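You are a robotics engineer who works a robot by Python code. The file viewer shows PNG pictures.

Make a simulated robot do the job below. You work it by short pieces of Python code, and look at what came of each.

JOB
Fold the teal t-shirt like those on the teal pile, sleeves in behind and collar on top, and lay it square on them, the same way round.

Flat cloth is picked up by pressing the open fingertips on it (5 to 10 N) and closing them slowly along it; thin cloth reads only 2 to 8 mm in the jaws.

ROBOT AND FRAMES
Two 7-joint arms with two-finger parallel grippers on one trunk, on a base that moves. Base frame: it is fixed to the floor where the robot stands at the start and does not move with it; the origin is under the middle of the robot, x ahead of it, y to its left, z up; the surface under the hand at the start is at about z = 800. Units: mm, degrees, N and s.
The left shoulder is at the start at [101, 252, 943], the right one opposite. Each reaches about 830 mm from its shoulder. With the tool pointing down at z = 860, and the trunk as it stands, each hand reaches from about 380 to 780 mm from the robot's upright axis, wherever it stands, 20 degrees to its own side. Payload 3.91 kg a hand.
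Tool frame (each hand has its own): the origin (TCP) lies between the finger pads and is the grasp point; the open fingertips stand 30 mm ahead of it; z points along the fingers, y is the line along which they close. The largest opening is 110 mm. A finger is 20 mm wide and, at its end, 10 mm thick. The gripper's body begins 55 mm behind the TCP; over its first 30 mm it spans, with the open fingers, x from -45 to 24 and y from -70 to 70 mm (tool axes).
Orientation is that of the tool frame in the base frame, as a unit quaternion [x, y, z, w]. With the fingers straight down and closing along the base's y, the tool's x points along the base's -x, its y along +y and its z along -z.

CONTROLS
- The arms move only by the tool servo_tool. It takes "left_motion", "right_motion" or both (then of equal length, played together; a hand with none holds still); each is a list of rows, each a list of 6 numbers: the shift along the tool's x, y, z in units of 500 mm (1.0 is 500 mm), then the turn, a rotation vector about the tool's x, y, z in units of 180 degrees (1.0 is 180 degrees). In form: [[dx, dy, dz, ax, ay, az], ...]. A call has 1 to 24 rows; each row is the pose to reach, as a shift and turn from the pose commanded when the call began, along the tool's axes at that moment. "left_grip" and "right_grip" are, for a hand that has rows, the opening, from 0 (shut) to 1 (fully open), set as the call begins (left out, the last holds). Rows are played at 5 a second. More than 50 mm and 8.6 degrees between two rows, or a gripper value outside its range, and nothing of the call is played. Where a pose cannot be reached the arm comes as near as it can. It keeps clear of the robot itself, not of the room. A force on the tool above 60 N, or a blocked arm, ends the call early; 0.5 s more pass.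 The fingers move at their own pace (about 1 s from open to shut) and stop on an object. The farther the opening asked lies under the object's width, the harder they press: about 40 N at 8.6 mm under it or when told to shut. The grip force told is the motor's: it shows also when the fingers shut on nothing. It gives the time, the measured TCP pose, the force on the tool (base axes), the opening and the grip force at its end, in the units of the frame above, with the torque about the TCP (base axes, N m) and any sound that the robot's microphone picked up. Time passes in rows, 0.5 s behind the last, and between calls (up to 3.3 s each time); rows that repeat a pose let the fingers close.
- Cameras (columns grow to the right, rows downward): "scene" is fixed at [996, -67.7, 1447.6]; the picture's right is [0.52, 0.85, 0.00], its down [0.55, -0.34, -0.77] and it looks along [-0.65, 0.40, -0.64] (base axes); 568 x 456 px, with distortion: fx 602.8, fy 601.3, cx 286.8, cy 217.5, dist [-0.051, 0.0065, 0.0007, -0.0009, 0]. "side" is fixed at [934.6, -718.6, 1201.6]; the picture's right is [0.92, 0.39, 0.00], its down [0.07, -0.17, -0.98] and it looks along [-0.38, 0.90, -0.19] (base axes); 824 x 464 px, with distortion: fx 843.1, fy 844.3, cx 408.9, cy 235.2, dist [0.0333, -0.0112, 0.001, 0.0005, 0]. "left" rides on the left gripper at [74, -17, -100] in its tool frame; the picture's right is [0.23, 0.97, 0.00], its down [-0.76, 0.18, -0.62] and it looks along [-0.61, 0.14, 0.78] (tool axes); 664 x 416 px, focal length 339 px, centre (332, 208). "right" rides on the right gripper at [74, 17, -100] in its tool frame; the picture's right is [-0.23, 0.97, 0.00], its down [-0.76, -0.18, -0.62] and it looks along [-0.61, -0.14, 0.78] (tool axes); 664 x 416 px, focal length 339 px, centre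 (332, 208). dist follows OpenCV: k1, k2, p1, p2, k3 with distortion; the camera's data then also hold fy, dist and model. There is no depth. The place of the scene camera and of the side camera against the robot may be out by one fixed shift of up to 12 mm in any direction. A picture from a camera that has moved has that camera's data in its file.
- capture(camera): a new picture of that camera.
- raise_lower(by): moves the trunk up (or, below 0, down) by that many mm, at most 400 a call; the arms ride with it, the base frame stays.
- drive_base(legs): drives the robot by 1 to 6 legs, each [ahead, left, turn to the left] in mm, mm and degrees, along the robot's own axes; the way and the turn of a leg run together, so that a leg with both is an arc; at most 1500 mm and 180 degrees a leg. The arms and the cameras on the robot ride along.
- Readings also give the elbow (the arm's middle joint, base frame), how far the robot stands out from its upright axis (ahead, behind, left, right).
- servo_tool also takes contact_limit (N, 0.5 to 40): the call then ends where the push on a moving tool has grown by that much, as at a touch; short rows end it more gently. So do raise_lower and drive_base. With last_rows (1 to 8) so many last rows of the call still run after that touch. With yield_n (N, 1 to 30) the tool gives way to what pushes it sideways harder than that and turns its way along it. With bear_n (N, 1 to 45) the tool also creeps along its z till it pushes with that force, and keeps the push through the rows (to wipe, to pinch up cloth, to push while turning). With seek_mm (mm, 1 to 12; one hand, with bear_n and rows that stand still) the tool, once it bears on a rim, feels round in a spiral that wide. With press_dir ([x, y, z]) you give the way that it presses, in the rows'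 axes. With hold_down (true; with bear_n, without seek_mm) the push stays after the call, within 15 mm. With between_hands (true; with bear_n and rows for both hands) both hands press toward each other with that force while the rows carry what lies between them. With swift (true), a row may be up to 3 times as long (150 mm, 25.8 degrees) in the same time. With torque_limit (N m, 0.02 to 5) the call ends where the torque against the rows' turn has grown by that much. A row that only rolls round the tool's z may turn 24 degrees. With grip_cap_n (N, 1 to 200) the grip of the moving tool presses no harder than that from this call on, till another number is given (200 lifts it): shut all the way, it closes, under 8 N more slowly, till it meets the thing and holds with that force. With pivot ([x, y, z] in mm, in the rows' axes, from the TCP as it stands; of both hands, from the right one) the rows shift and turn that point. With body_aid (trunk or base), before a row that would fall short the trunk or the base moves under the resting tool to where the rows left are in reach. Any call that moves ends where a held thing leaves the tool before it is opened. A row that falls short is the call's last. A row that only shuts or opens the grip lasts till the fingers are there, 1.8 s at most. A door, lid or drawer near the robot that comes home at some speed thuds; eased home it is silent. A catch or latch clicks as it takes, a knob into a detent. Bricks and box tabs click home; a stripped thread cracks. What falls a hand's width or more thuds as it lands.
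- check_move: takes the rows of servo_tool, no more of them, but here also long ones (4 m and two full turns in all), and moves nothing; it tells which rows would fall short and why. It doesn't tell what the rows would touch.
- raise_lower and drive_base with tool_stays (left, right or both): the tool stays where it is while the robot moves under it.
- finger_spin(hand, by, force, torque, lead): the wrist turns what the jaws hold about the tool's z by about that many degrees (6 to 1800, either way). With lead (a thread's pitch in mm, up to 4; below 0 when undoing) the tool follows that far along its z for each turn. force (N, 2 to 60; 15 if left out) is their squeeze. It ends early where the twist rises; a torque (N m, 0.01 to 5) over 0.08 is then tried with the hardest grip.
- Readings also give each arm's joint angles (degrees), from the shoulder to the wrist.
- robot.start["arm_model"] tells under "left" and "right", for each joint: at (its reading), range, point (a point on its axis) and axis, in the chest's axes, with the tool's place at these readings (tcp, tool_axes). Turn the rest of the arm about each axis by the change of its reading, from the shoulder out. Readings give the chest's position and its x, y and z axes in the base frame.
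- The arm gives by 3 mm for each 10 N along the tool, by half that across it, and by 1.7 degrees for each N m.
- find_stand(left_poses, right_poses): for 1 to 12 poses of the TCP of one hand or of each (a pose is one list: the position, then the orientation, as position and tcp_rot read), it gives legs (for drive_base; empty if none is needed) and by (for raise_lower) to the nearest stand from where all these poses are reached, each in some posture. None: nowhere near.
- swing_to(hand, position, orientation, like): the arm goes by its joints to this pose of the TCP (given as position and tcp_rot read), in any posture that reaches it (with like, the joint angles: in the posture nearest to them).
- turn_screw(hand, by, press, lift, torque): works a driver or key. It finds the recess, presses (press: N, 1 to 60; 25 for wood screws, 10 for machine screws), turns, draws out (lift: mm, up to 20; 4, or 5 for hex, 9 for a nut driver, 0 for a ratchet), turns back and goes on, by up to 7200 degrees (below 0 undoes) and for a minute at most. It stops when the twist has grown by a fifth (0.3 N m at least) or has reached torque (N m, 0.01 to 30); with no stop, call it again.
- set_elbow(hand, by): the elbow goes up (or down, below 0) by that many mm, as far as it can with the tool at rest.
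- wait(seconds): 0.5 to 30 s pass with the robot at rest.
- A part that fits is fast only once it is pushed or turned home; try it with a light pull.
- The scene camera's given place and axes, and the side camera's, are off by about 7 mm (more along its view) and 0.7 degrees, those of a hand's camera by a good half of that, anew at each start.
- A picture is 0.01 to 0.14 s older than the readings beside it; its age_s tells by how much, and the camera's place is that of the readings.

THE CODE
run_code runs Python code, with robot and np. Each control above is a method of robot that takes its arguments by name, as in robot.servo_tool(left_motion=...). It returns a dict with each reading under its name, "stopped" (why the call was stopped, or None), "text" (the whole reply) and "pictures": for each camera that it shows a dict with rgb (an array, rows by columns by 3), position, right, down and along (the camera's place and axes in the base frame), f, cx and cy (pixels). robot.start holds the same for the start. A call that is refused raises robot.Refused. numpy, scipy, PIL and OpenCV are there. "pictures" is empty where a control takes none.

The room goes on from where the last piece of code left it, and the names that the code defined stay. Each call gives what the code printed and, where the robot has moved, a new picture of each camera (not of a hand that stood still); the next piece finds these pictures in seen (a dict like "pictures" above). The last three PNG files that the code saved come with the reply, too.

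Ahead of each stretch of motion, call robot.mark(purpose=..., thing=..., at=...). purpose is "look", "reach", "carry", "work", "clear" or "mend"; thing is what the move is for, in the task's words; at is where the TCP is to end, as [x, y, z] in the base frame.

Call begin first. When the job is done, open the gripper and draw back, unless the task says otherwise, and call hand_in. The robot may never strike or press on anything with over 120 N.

Request:
begin()

```text
The code runs in /workdir/runs/start0.
time_s: 0.0
left_position: [428.4, 447.3, 1067.8]
left_tcp_rot: [-0.003, 1.0, -0.003, -0.003]
left_contact_force: [0.0, 0.0, 0.0]
left_wrist_torque: [0.0, 0.0, 0.0]
left_width: 110.1
left_grasp_force: 0.1
left_joint angles: [37.9, 133.8, 16.5, 89.8, 135.2, -101.2, 11.9]
left_elbow: [133.0, 486.1, 1178.0]
right_position: [431.7, 17.5, 1089.4]
right_tcp_rot: [0.001, 1.0, -0.001, -0.001]
right_contact_force: [0.0, 0.0, 0.0]
right_wrist_torque: [0.0, 0.0, 0.0]
right_width: 110.1
right_grasp_force: 0.1
right_joint angles: [161.9, 4.2, -71.5, 75.1, 120.0, -115.7, 83.6]
right_elbow: [375.0, -248.1, 1133.0]
trunk travel left (down, up): [-202.0, 312.0]
robot x, y, heading: [-0.4, -0.2, 0.0]
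stands out: [480.0, 320.0, 560.0, 320.0]
chest position: [85.3, 0.1, 955.1]
chest axes: [[0.7787, 0.0, -0.6274], [0.0, 1.0, 0.0], [0.6274, 0.0, 0.7787]]
at 0 s; pictures: scene, right, left, side
```

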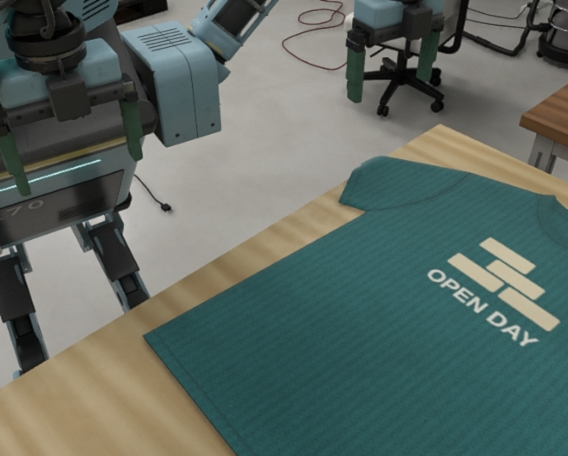

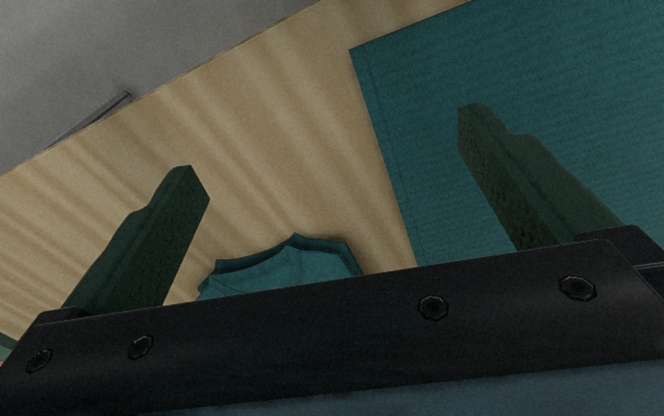

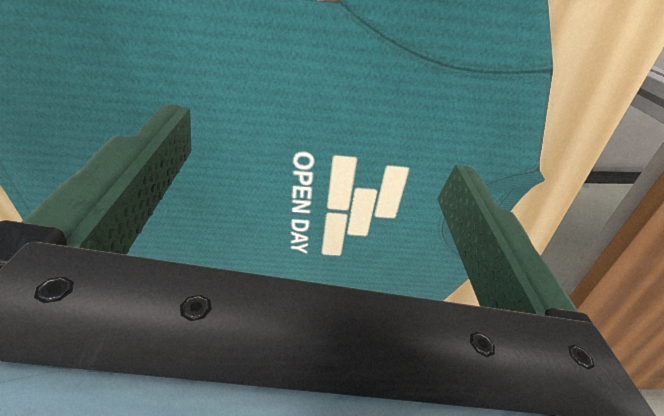

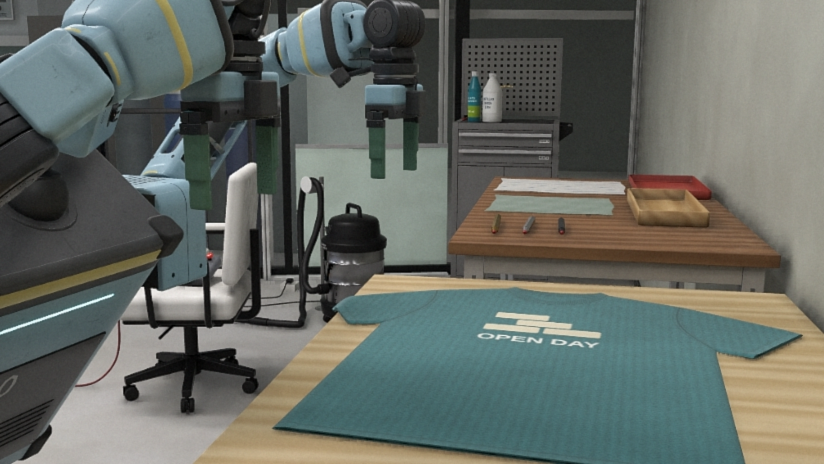

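```python
import numpy as np, cv2
from PIL import Image
S=robot.start
print(S.keys())
for k,p in S['pictures'].items():
    print(k,{a:(b if a!='rgb' else b.shape) for a,b in p.items()})
print(S['arm_model'])
def up(p,name,s=2):
    im=Image.fromarray(p['rgb']); im=im.resize((im.width*s,im.height*s),Image.LANCZOS); im.save(name)
up(S['pictures']['scene'],'a.png');up(S['pictures']['side'],'b.png');up(S['pictures']['right'],'c.png')
```

```text
dict_keys(['stopped', 'text', 'time_s', 'left_position', 'left_tcp_rot', 'left_contact_force', 'left_wrist_torque', 'left_width', 'left_grasp_force', 'left_joint angles', 'left_elbow', 'right_position', 'right_tcp_rot', 'right_contact_force', 'right_wrist_torque', 'right_width', 'right_grasp_force', 'right_joint angles', 'right_elbow', 'trunk travel left (down, up)', 'robot x, y, heading', 'stands out', 'chest position', 'chest axes', 'pictures', 'arm_model'])
scene {'position': array([ 996. ,  -67.7, 1447.6]), 'right': array([0.5244, 0.8515, 0.    ]), 'down': array([ 0.5476, -0.3373, -0.7657]), 'along': array([-0.652 ,  0.4016, -0.6432]), 'f': 602.8, 'cx': 286.8, 'cy': 217.5, 'fy': 601.3, 'dist': array([-0.051 ,  0.0065,  0.0007, -0.0009,  0.    ]), 'model': 'radial', 'age_s': 0.125, 'rgb': (456, 568, 3)}
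right {'position': array([ 358.2,   36. , 1189.6]), 'right': array([ 2.286e-01,  9.735e-01, -3.000e-04]), 'down': array([ 0.7628, -0.179 ,  0.6215]), 'along': array([ 0.605 , -0.1422, -0.7834]), 'f': 339.2, 'cx': 332.0, 'cy': 208.0, 'age_s': 0.099, 'rgb': (416, 664, 3)}
left {'position': array([ 354.7,  429.5, 1168.7]), 'right': array([-0.2346,  0.9721, -0.0045]), 'down': array([0.7632, 0.187 , 0.6186]), 'along': array([ 0.6021,  0.1417, -0.7857]), 'f': 339.2, 'cx': 332.0, 'cy': 208.0, 'age_s': 0.118, 'rgb': (416, 664, 3)}
side {'position': array([ 934.6, -718.6, 1201.6]), 'right': array([0.9214, 0.3885, 0.    ]), 'down': array([ 0.0738, -0.175 , -0.9818]), 'along': array([-0.3815,  0.9047, -0.1899]), 'f': 843.1, 'cx': 408.9, 'cy': 235.2, 'fy': 844.3, 'dist': array([ 0.0333, -0.0112,  0.001 ,  0.0005,  0.    ]), 'model': 'radial', 'age_s': 0.105, 'rgb': (464, 824, 3)}
{'left': {'at': [37.89, 133.78, 16.49, 89.8, 135.2, -101.21, 11.88], 'range': [[-66.0, 170.0], [-23.0, 147.0], [-147.0, 147.0], [2.0, 144.0], [-164.0, 164.0], [-115.0, 115.0], [-172.0, 172.0]], 'point': [[20.0, 182.0, 0.0], [20.0, 252.0, 0.0], [-22.4, 324.1, 54.5], [-102.5, 486.4, 204.2], [-53.4, 489.0, 294.5], [78.0, 448.5, 451.7], [112.3, 448.1, 408.7]], 'axis': [[0.0, -1.0, 0.0], [0.7892, 0.0, 0.6142], [0.425, -0.722, -0.546], [0.6491, 0.6635, -0.372], [-0.6294, 0.1938, -0.7525], [-0.1597, -0.98, -0.1189], [-0.6236, 0.0068, 0.7817]], 'slides': [False, False, False, False, False, False, False], 'tcp': [196.5, 447.2, 303.2], 'tool_axes': [[-0.7818, -0.007, -0.6235], [-0.0012, 1.0, -0.0096], [0.6236, -0.0068, -0.7817]]}, 'right': {'at': [161.95, 4.19, -71.5, 75.15, 119.98, -115.74, 83.62], 'range': [[-66.0, 170.0], [-23.0, 147.0], [-147.0, 147.0], [2.0, 144.0], [-164.0, 164.0], [-115.0, 115.0], [-172.0, 172.0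]], 'point': [[20.0, -182.0, 0.0], [20.0, -252.0, 0.0], [50.9, -259.3, 94.7], [114.5, -247.9, 320.5], [106.7, -169.3, 386.2], [66.7, 17.8, 470.1], [101.1, 17.7, 427.2]], 'axis': [[0.0, -1.0, 0.0], [0.9508, 0.0, -0.3099], [0.3091, -0.073, 0.9482], [-0.9088, -0.3164, 0.2719], [-0.1916, 0.8955, 0.4017], [0.7751, -0.113, 0.6217], [0.6256, -0.0012, -0.7802]], 'slides': [False, False, False, False, False, False, False], 'tcp': [185.6, 17.6, 321.9], 'tool_axes': [[-0.7802, 0.0019, -0.6256], [0.0022, 1.0, 0.0003], [0.6256, -0.0012, -0.7802]]}}
at 0 s; pictures: a.png, b.png, c.png
```

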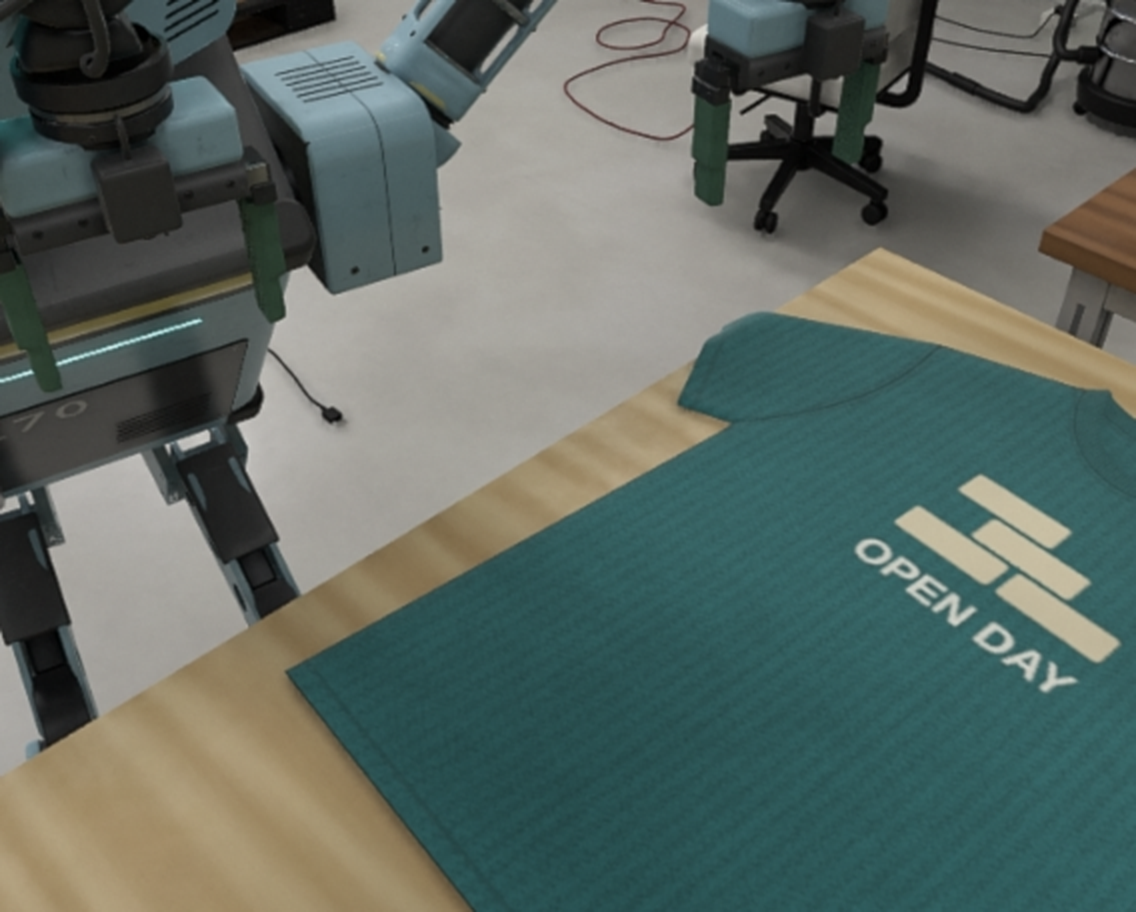

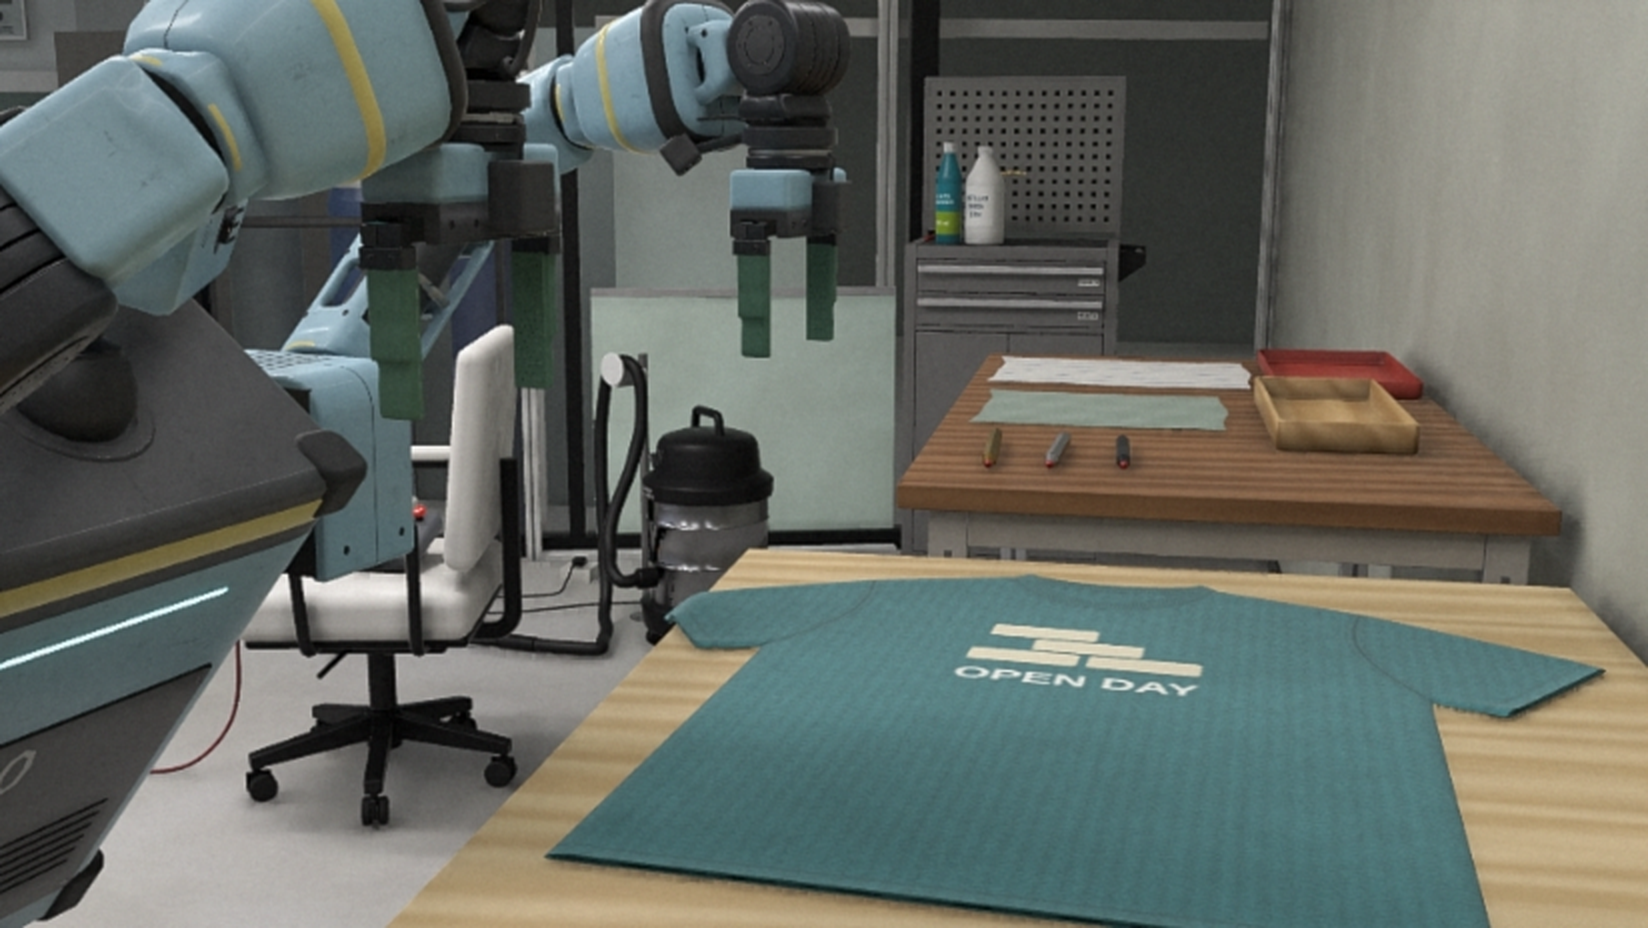

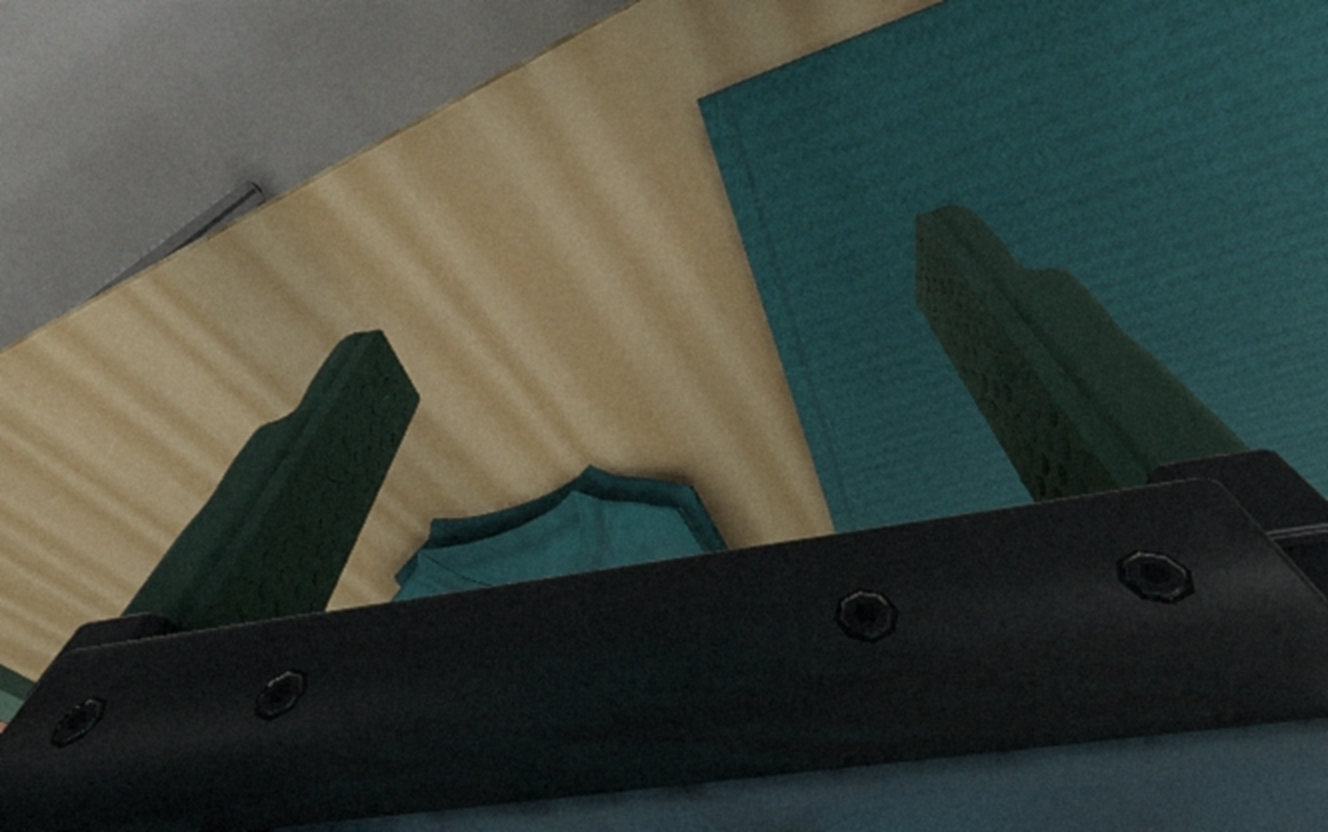

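```python
from scipy.spatial.transform import Rotation as Rot
def ray(p,u,v):
    fx=p['f'];fy=p.get('fy',fx)
    K=np.array([[fx,0,p['cx']],[0,fy,p['cy']],[0,0,1.]])
    d=np.array(p.get('dist',np.zeros(5)),float)
    xy=cv2.undistortPoints(np.array([[[u,v]]],float),K,d)[0,0]
    r=xy[0]*np.array(p['right'])+xy[1]*np.array(p['down'])+np.array(p['along'])
    return r/np.linalg.norm(r)
def onz(p,u,v,z=800):
    r=ray(p,u,v);o=np.array(p['position'],float);return o+r*(z-o[2])/r[2]
def proj(p,P):
    P=np.asarray(P,float);q=P-np.array(p['position'])
    x=q@np.array(p['right']);y=q@np.array(p['down']);z=q@np.array(p['along'])
    bad=z<=1
    z=np.where(bad,1,z)
    x=x/z;y=y/z
    k1,k2,p1,p2,k3=p.get('dist',np.zeros(5))
    r2=x*x+y*y;f=1+k1*r2+k2*r2*r2+k3*r2**3
    xd=x*f+2*p1*x*y+p2*(r2+2*x*x);yd=y*f+p1*(r2+2*y*y)+2*p2*x*y
    u=xd*p['f']+p['cx'];v=yd*p.get('fy',p['f'])+p['cy']
    u=np.where(bad|(r2>3),-1e4,u)
    return u,v
def tri(obs):
    A=np.zeros((3,3));b=np.zeros(3)
    for p,u,v in obs:
        r=ray(p,u,v);M=np.eye(3)-np.outer(r,r);A+=M;b+=M@np.array(p['position'])
    X=np.linalg.solve(A,b)
    return X,[np.round(np.array(proj(p,X))-[u,v],1) for p,u,v in obs]
def top(p,z=800,xr=(200,1300),yr=(-900,800),s=1.0,grid=100,gain=1.0):
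    # picture: up = +x, left = +y
    xs=np.arange(xr[1],xr[0],-1/s);ys=np.arange(yr[1],yr[0],-1/s)
    X,Y=np.meshgrid(xs,ys,indexing='ij')
    u,v=proj(p,np.stack([X,Y,np.full_like(X,z)],-1))
    im=cv2.remap(p['rgb'],u.astype(np.float32),v.astype(np.float32),cv2.INTER_CUBIC,borderValue=(0,0,0))
    im=np.clip(im.astype(float)*gain,0,255).astype(np.uint8).copy()
    if grid:
        for x in range(int(np.ceil(xr[0]/grid)*grid),int(xr[1]),grid):
            r=int((xr[1]-x)*s);ov=im.copy();cv2.line(ov,(0,r),(im.shape[1],r),(255,255,0),1);im=cv2.addWeighted(ov,.35,im,.65,0);cv2.putText(im,str(x),(2,r-2),0,.4,(255,60,60),1)
        for y in range(int(np.ceil(yr[0]/grid)*grid),int(yr[1]),grid):
            c=int((yr[1]-y)*s);ov=im.copy();cv2.line(ov,(c,0),(c,im.shape[0]),(255,255,0),1);im=cv2.addWeighted(ov,.35,im,.65,0);cv2.putText(im,str(y),(c+2,12),0,.4,(255,60,60),1)
    return im
P0=S['pictures']
print('hem near',tri([(P0['scene'],143.5,336),(P0['side'],273,428),(P0['right'],349.5,50)]))
print('armpit near',tri([(P0['scene'],365,211.5),(P0['side'],380,323.5)]))
print('corner table',tri([(P0['scene'],440,124),(P0['side'],374,274.5)]))
print('neck near',tri([(P0['scene'],554,195.5),(P0['side'],516,287.5),(P0['left'],541,172)]))
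Image.fromarray(np.vstack([top(P0['scene'],s=.7,xr=(250,1250)),top(P0['side'],s=.7,xr=(250,1250))])).save('a.png')
Image.fromarray(np.vstack([top(P0['left'],s=.7,xr=(250,1250)),top(P0['right'],s=.7,xr=(250,1250),gain=1.6)])).save('b.png')
```

```text
hem near (array([453.1610504 ,  36.07678606, 809.35533248]), [array([-2.9, -2.3]), array([0.8, 3. ]), array([3.4, 1.5])])
armpit near (array([394.29097463, 454.42314276, 805.92558107]), [array([-1.6, -2.4]), array([2.4, 1.9])])
corner table (array([237.60623517, 769.00027224, 799.3242688 ]), [array([-1.9, -2.9]), array([2.8, 2.3])])
neck near (array([529.00290913, 758.02293793, 800.97086563]), [array([-7.5, -0. ]), array([0.6, 4.4]), array([ 6.7, 10.6])])
at 0 s; pictures: a.png, b.png
```

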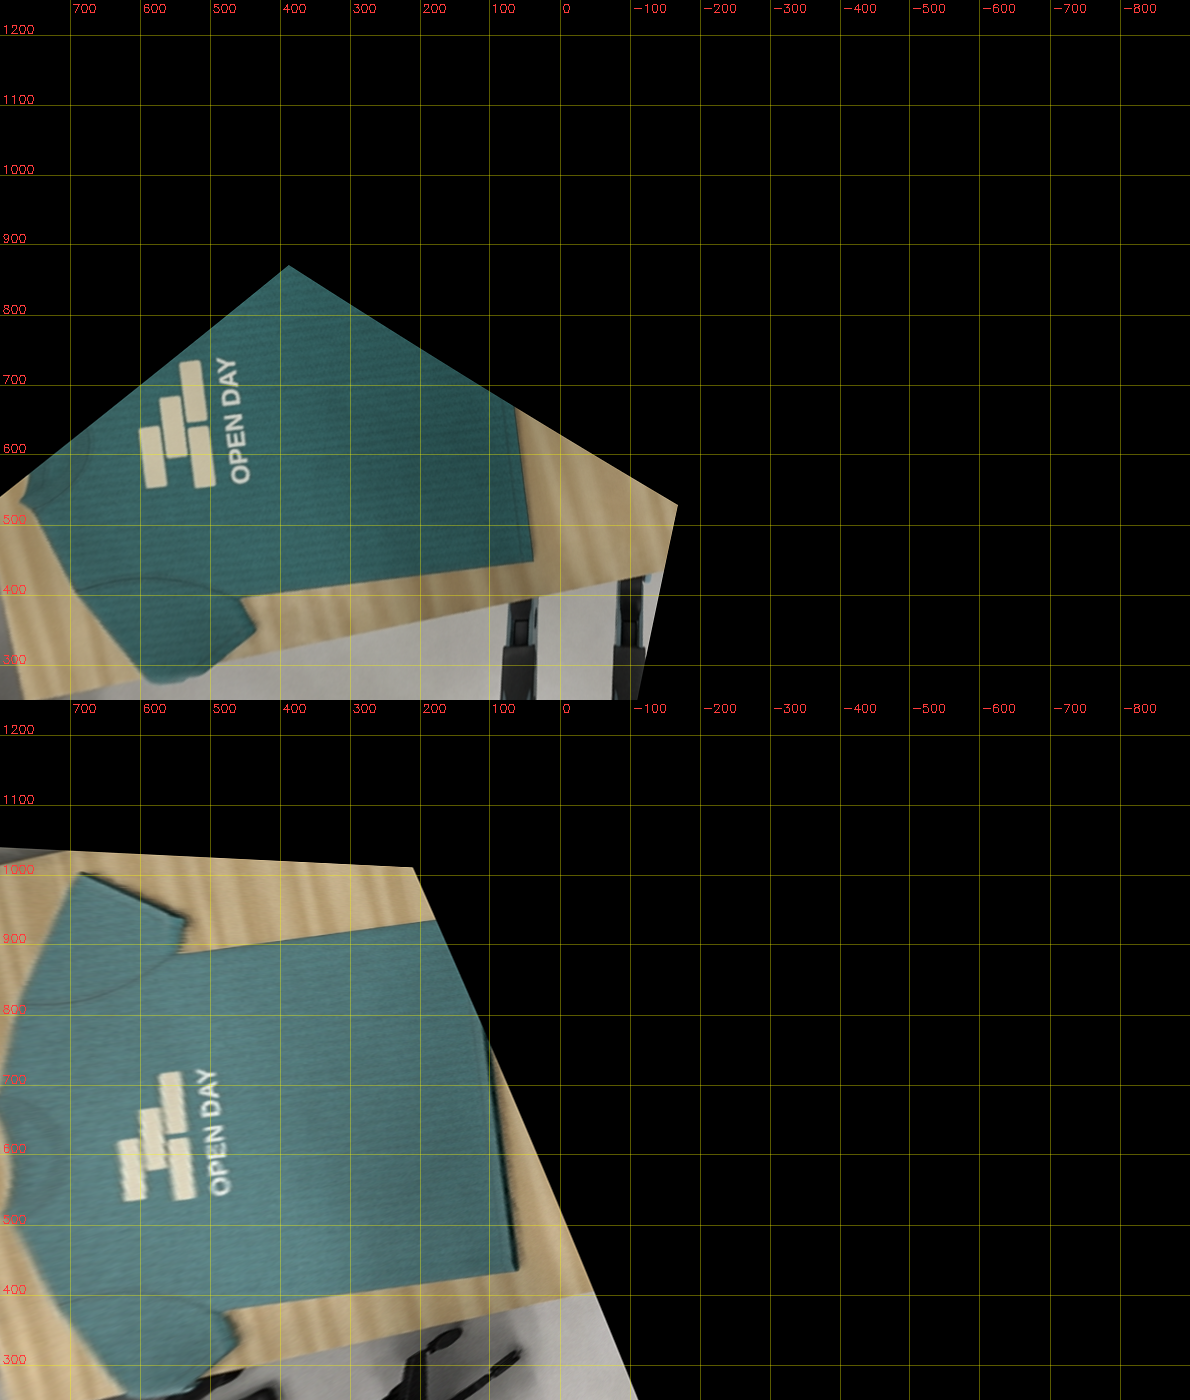

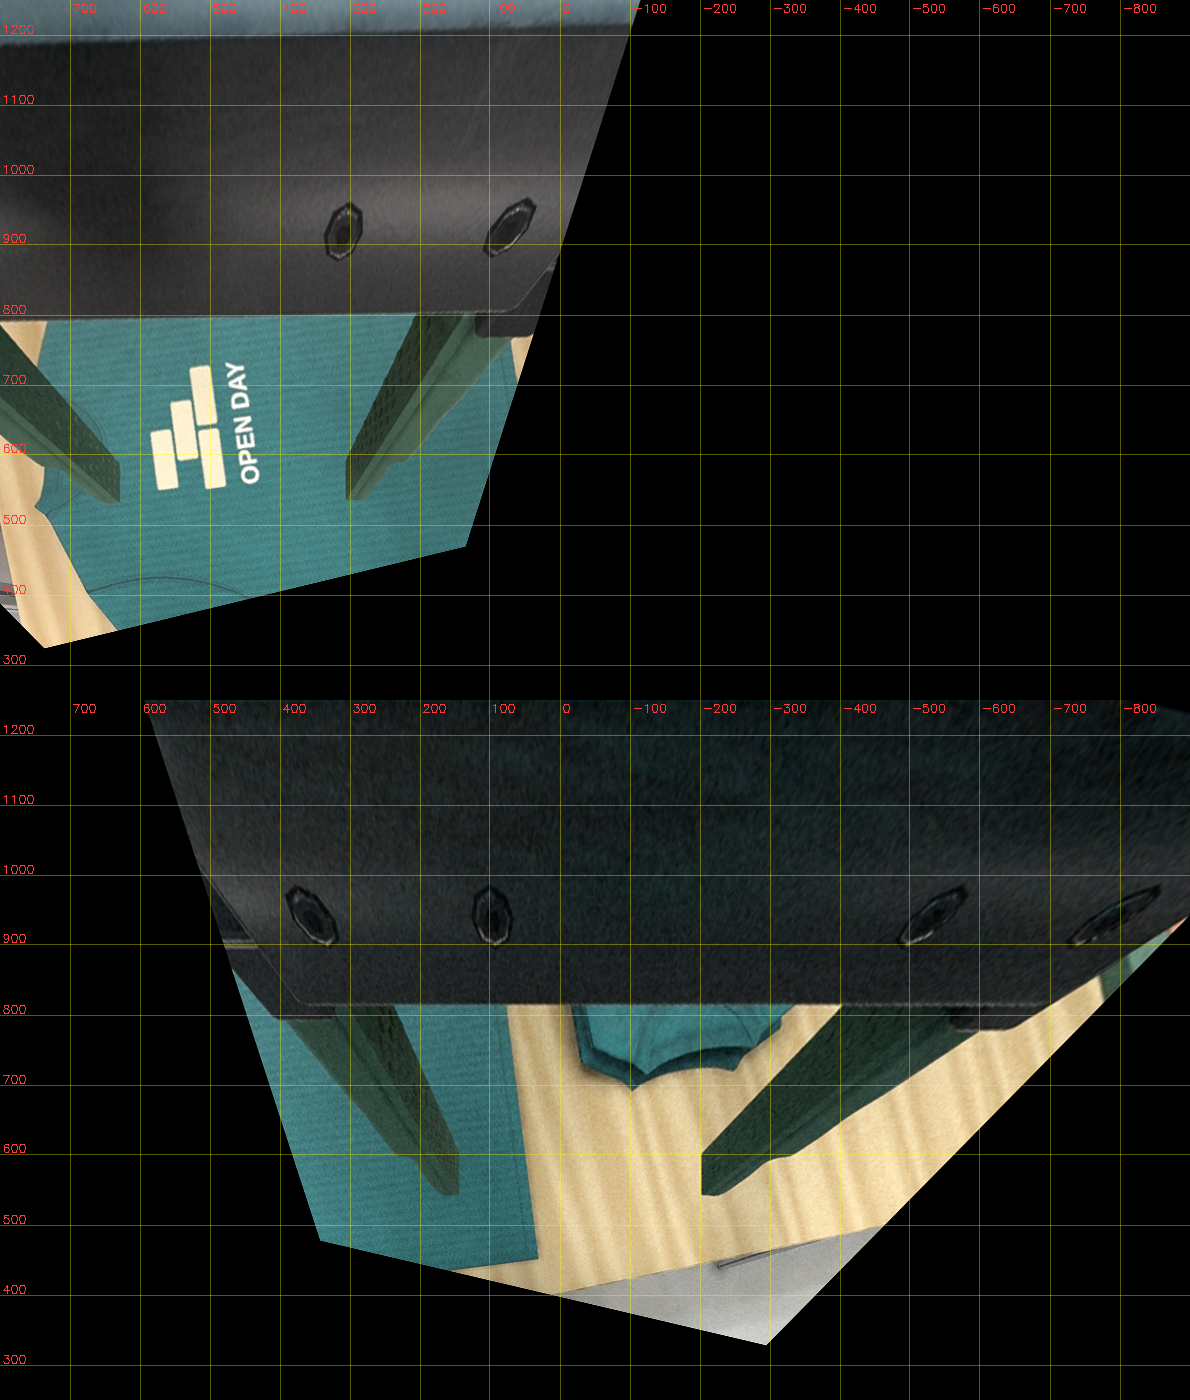

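```python
sc,sd,lf,rt=P0['scene'],P0['side'],P0['left'],P0['right']
def crop(p,box,s,name,gain=1.0):
    a=np.clip(p['rgb'].astype(float)*gain,0,255).astype(np.uint8)
    im=Image.fromarray(a).crop(box); im=im.resize((im.width*s,im.height*s),Image.BICUBIC); im.save(name)
crop(rt,(170,200,400,320),6,'a.png',2.0)
crop(sd,(300,260,560,360),6,'b.png',1.2)
crop(sc,(300,110,568,260),5,'c.png',1.3)
print('nub',tri([(sc,155,122),(sd,182,236)]))
print('light end',tri([(sc,101,160),(sd,113,296)]))
print('chest low corner',tri([(sc,130,203),(sd,50,432)]))
for n,(u,v) in dict(e1=(0,176),e2=(160,83),e3=(318,0)).items(): print(n,onz(rt,u,v))
for n,(u,v) in dict(e1=(0,388),e2=(200,266),e3=(440,124)).items(): print(n,onz(sc,u,v))
for n,(u,v) in dict(c1=(374,274.5),c2=(784,294)).items(): print(n,onz(sd,u,v))
print('leg',onz(rt,130,95,0))
```

```text
nub (array([238.40580791, 169.46520411, 988.17031699]), [array([-0.9, -1.4]), array([1.2, 1.4])])
light end (array([190.47774623,  89.5921451 , 921.62591867]), [array([-1. , -1.5]), array([1.5, 1.6])])
chest low corner (array([-11.68491133, 165.46850052, 671.07615869]), [array([-1.8, -2.7]), array([3.3, 3.1])])
e1 [ 501.35542043 -463.02314387  800.        ]
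e2 [ 438.24607013 -183.3296452   800.        ]
e3 [400.96083945  11.70531128 800.        ]
e1 [ 435.20484078 -147.24957602  800.        ]
e2 [368.27488793 163.46534289 800.        ]
e3 [249.24305517 763.59964842 800.        ]
c1 [225.11351574 782.32147147 800.        ]
c2 [982.41130383 940.47717834 800.        ]
leg [ 616.17495848 -759.62409032    0.        ]
at 0 s; pictures: a.png, b.png, c.png
```

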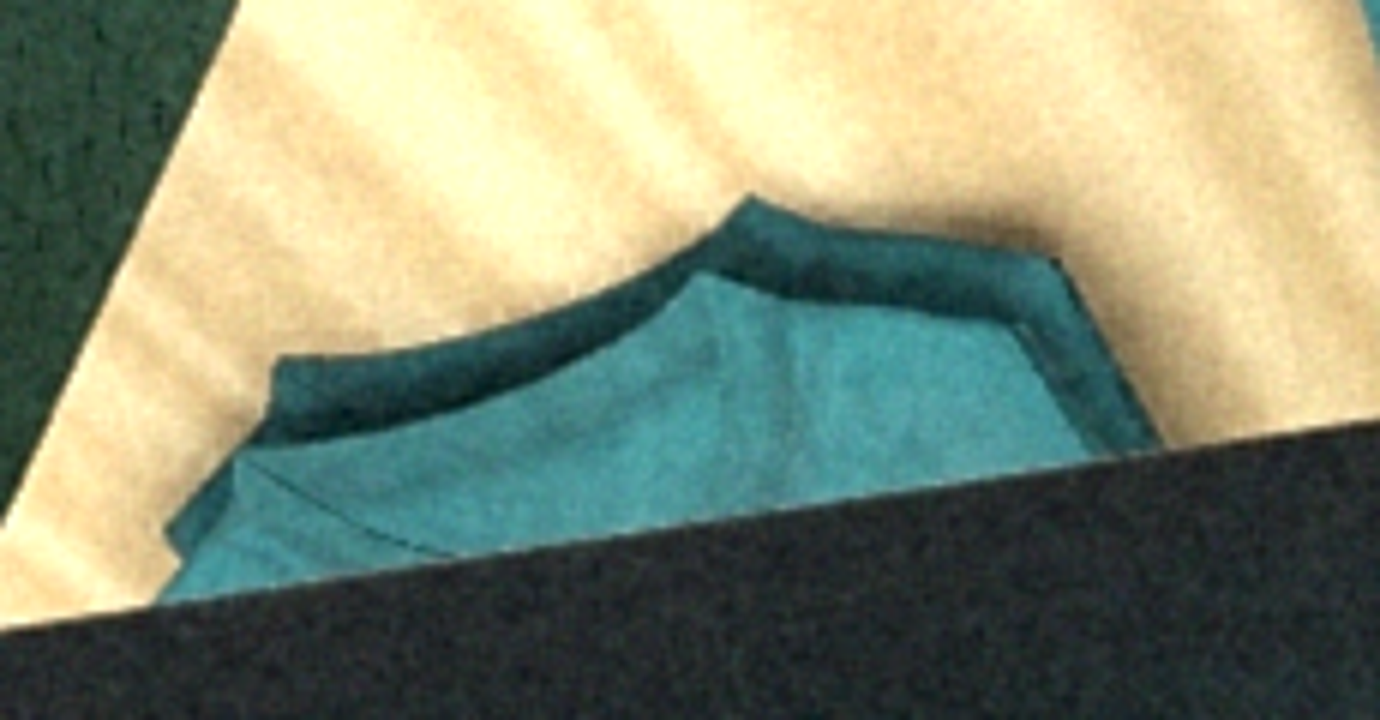

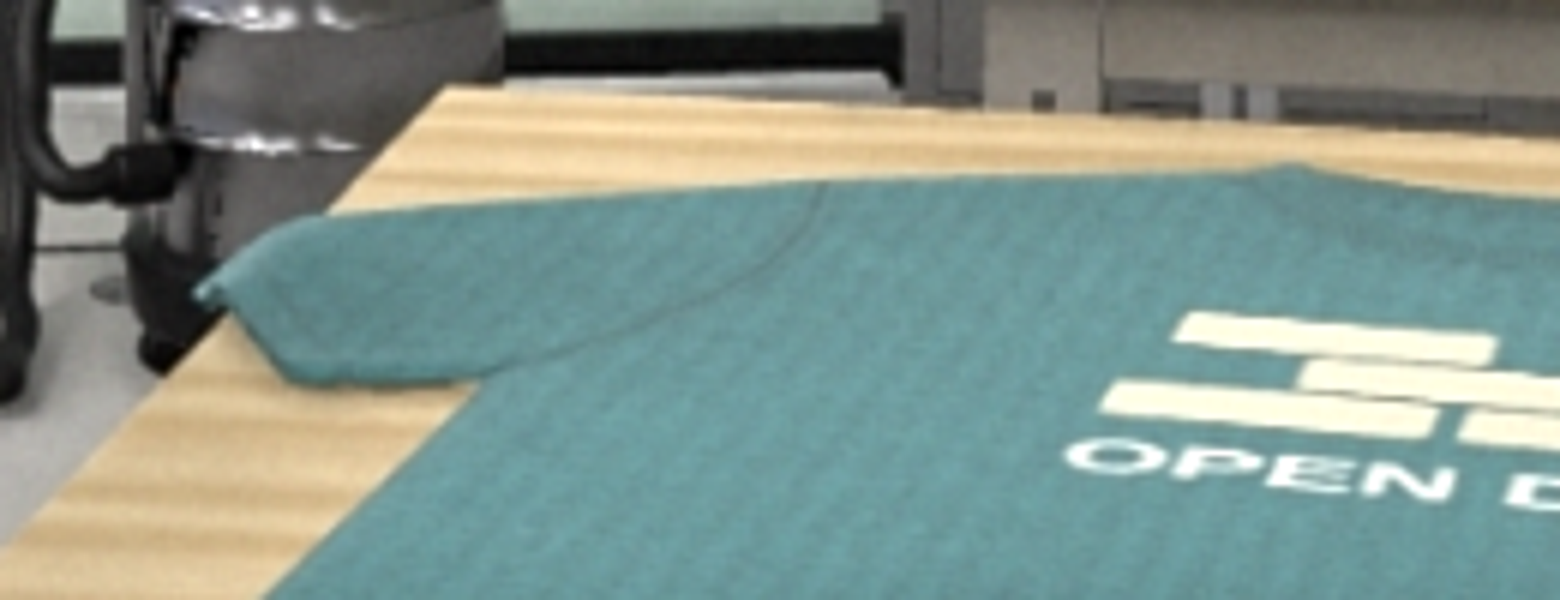

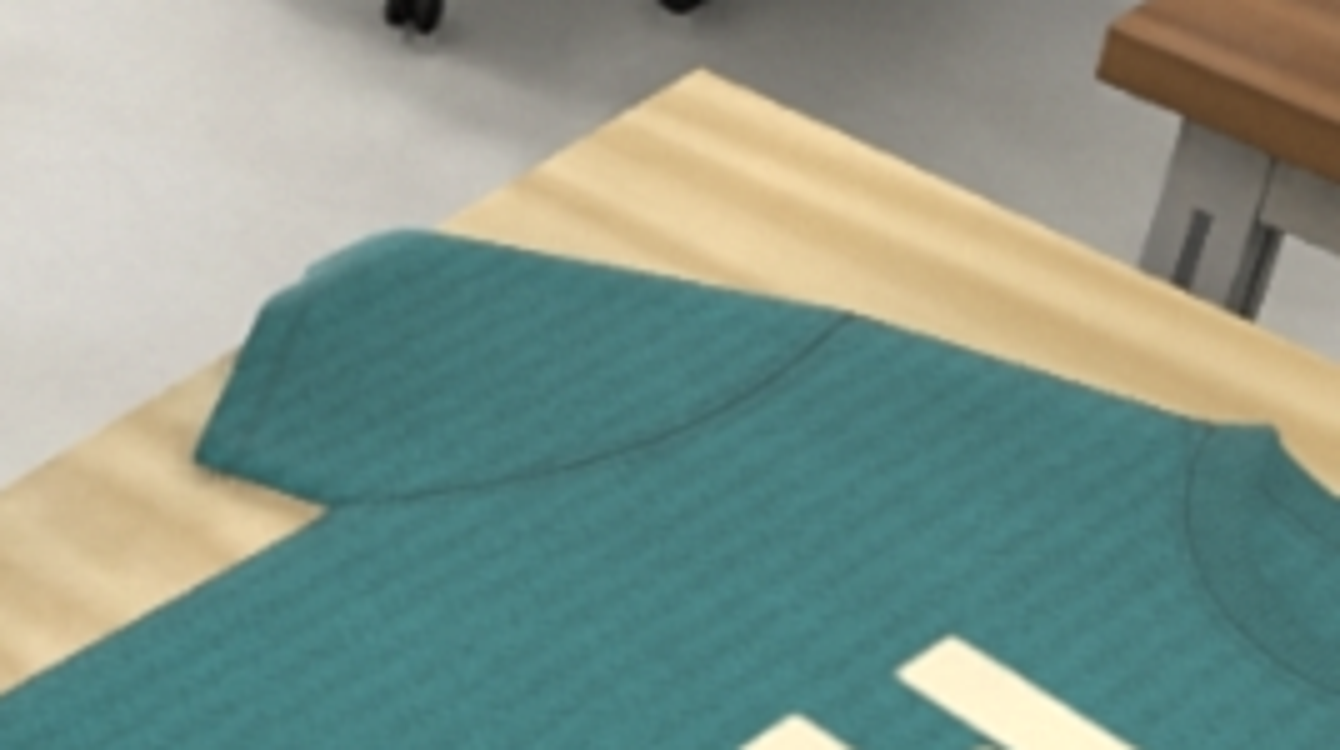

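```python
RD=Rot.from_quat([0,1,0,0])
def ori(yaw=0,pitch=0,roll=0):
    return Rot.from_euler('z',yaw,degrees=True)*Rot.from_euler('y',-pitch,degrees=True)*Rot.from_euler('x',roll,degrees=True)*RD
last=dict(S)
def upd(r):
    global last
    last=r;return r
def pose(h): return np.array(last[h+'_position'],float),Rot.from_quat(last[h+'_tcp_rot'])
def torows(p0,R0,seq):
    out=[]
    for p,R in seq:
        out.append([float(x) for x in list(R0.inv().apply(np.asarray(p,float)-p0)/500)+list((R0.inv()*R).as_rotvec()/np.pi)])
    return out
def lin(p0,R0,p1,R1,n,ease=True):
    rv=(R0.inv()*R1).as_rotvec();seq=[]
    for i in range(1,n+1):
        t=i/n
        if ease: t=0.5*t+0.5*(3*t*t-2*t**3)
        seq.append((np.asarray(p0)+(np.asarray(p1,float)-p0)*t,R0*Rot.from_rotvec(rv*t)))
    return seq
def nrows(p0,R0,p1,R1,step=45,ast=7.5):
    return max(1,int(np.ceil(1.25*max(np.linalg.norm(np.asarray(p1)-p0)/step,np.degrees((R0.inv()*R1).magnitude())/ast))))
def show(r):
    print('stopped',r.get('stopped'),'t',r.get('time_s'))
    for h in('left','right'):
        if h+'_position' in r: print(h,r[h+'_position'],r[h+'_tcp_rot'],'F',r[h+'_contact_force'],'w',r[h+'_width'],'gf',r[h+'_grasp_force'],'q',r[h+'_joint angles'],'el',r[h+'_elbow'])
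    print(r.get('robot x, y, heading'),r.get('chest position'),r.get('trunk travel left (down, up)'))
p0,R0=pose('right');p1=np.array([590,-130,1130.]);R1=ori(8,16)
rows=torows(p0,R0,lin(p0,R0,p1,R1,nrows(p0,R0,p1,R1)))
c=robot.check_move(right_motion=rows);print(c['text'])
```

```text
every row is in reach
at 0 s; pictures: scene, side
```

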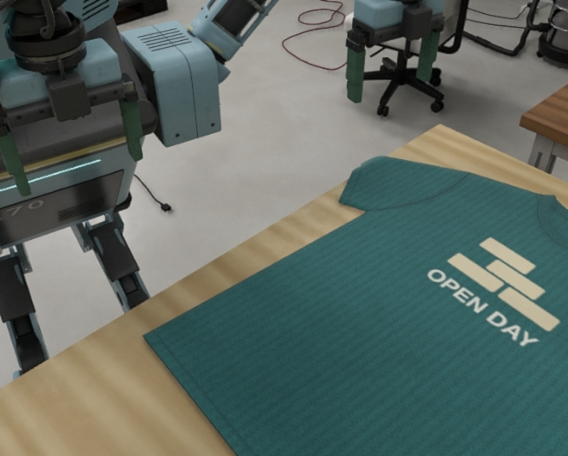

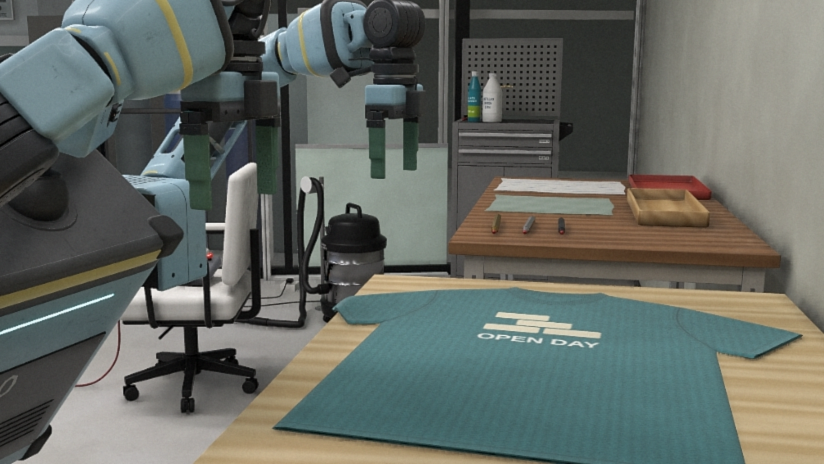

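```python
robot.mark(purpose="look",thing="teal pile",at=[590,-130,1130])
r=upd(robot.servo_tool(right_motion=rows));show(r)
L1=robot.capture(camera='right')['pictures']['right']
Image.fromarray(top(L1,z=830,xr=(450,1300),yr=(-700,300),s=1.2,gain=1.7)).save('a.png')
crop(L1,(0,0,664,416),2,'b.png',1.7)
```

```text
stopped None t 2.0
left [428.4, 447.4, 1067.8] [-0.003, 1.0, -0.003, -0.003] F [-0.2, 0.1, 0.0] w 110.1 gf 0.0 q [37.9, 133.8, 16.5, 89.8, 135.2, -101.2, 11.9] el [134.0, 486.1, 1177.9]
right [589.7, -129.8, 1129.4] [-0.069, 0.988, 0.01, 0.139] F [-0.5, 0.1, -0.4] w 110.1 gf 0.0 q [162.9, 16.9, -77.3, 60.3, 98.6, -112.3, 39.8] el [368.1, -321.0, 1131.0]
[-0.4, -0.2, 0.0] [85.3, 0.2, 954.8] [-202.0, 312.0]
at 2 s; pictures: scene, right, side, a.png, b.png
```

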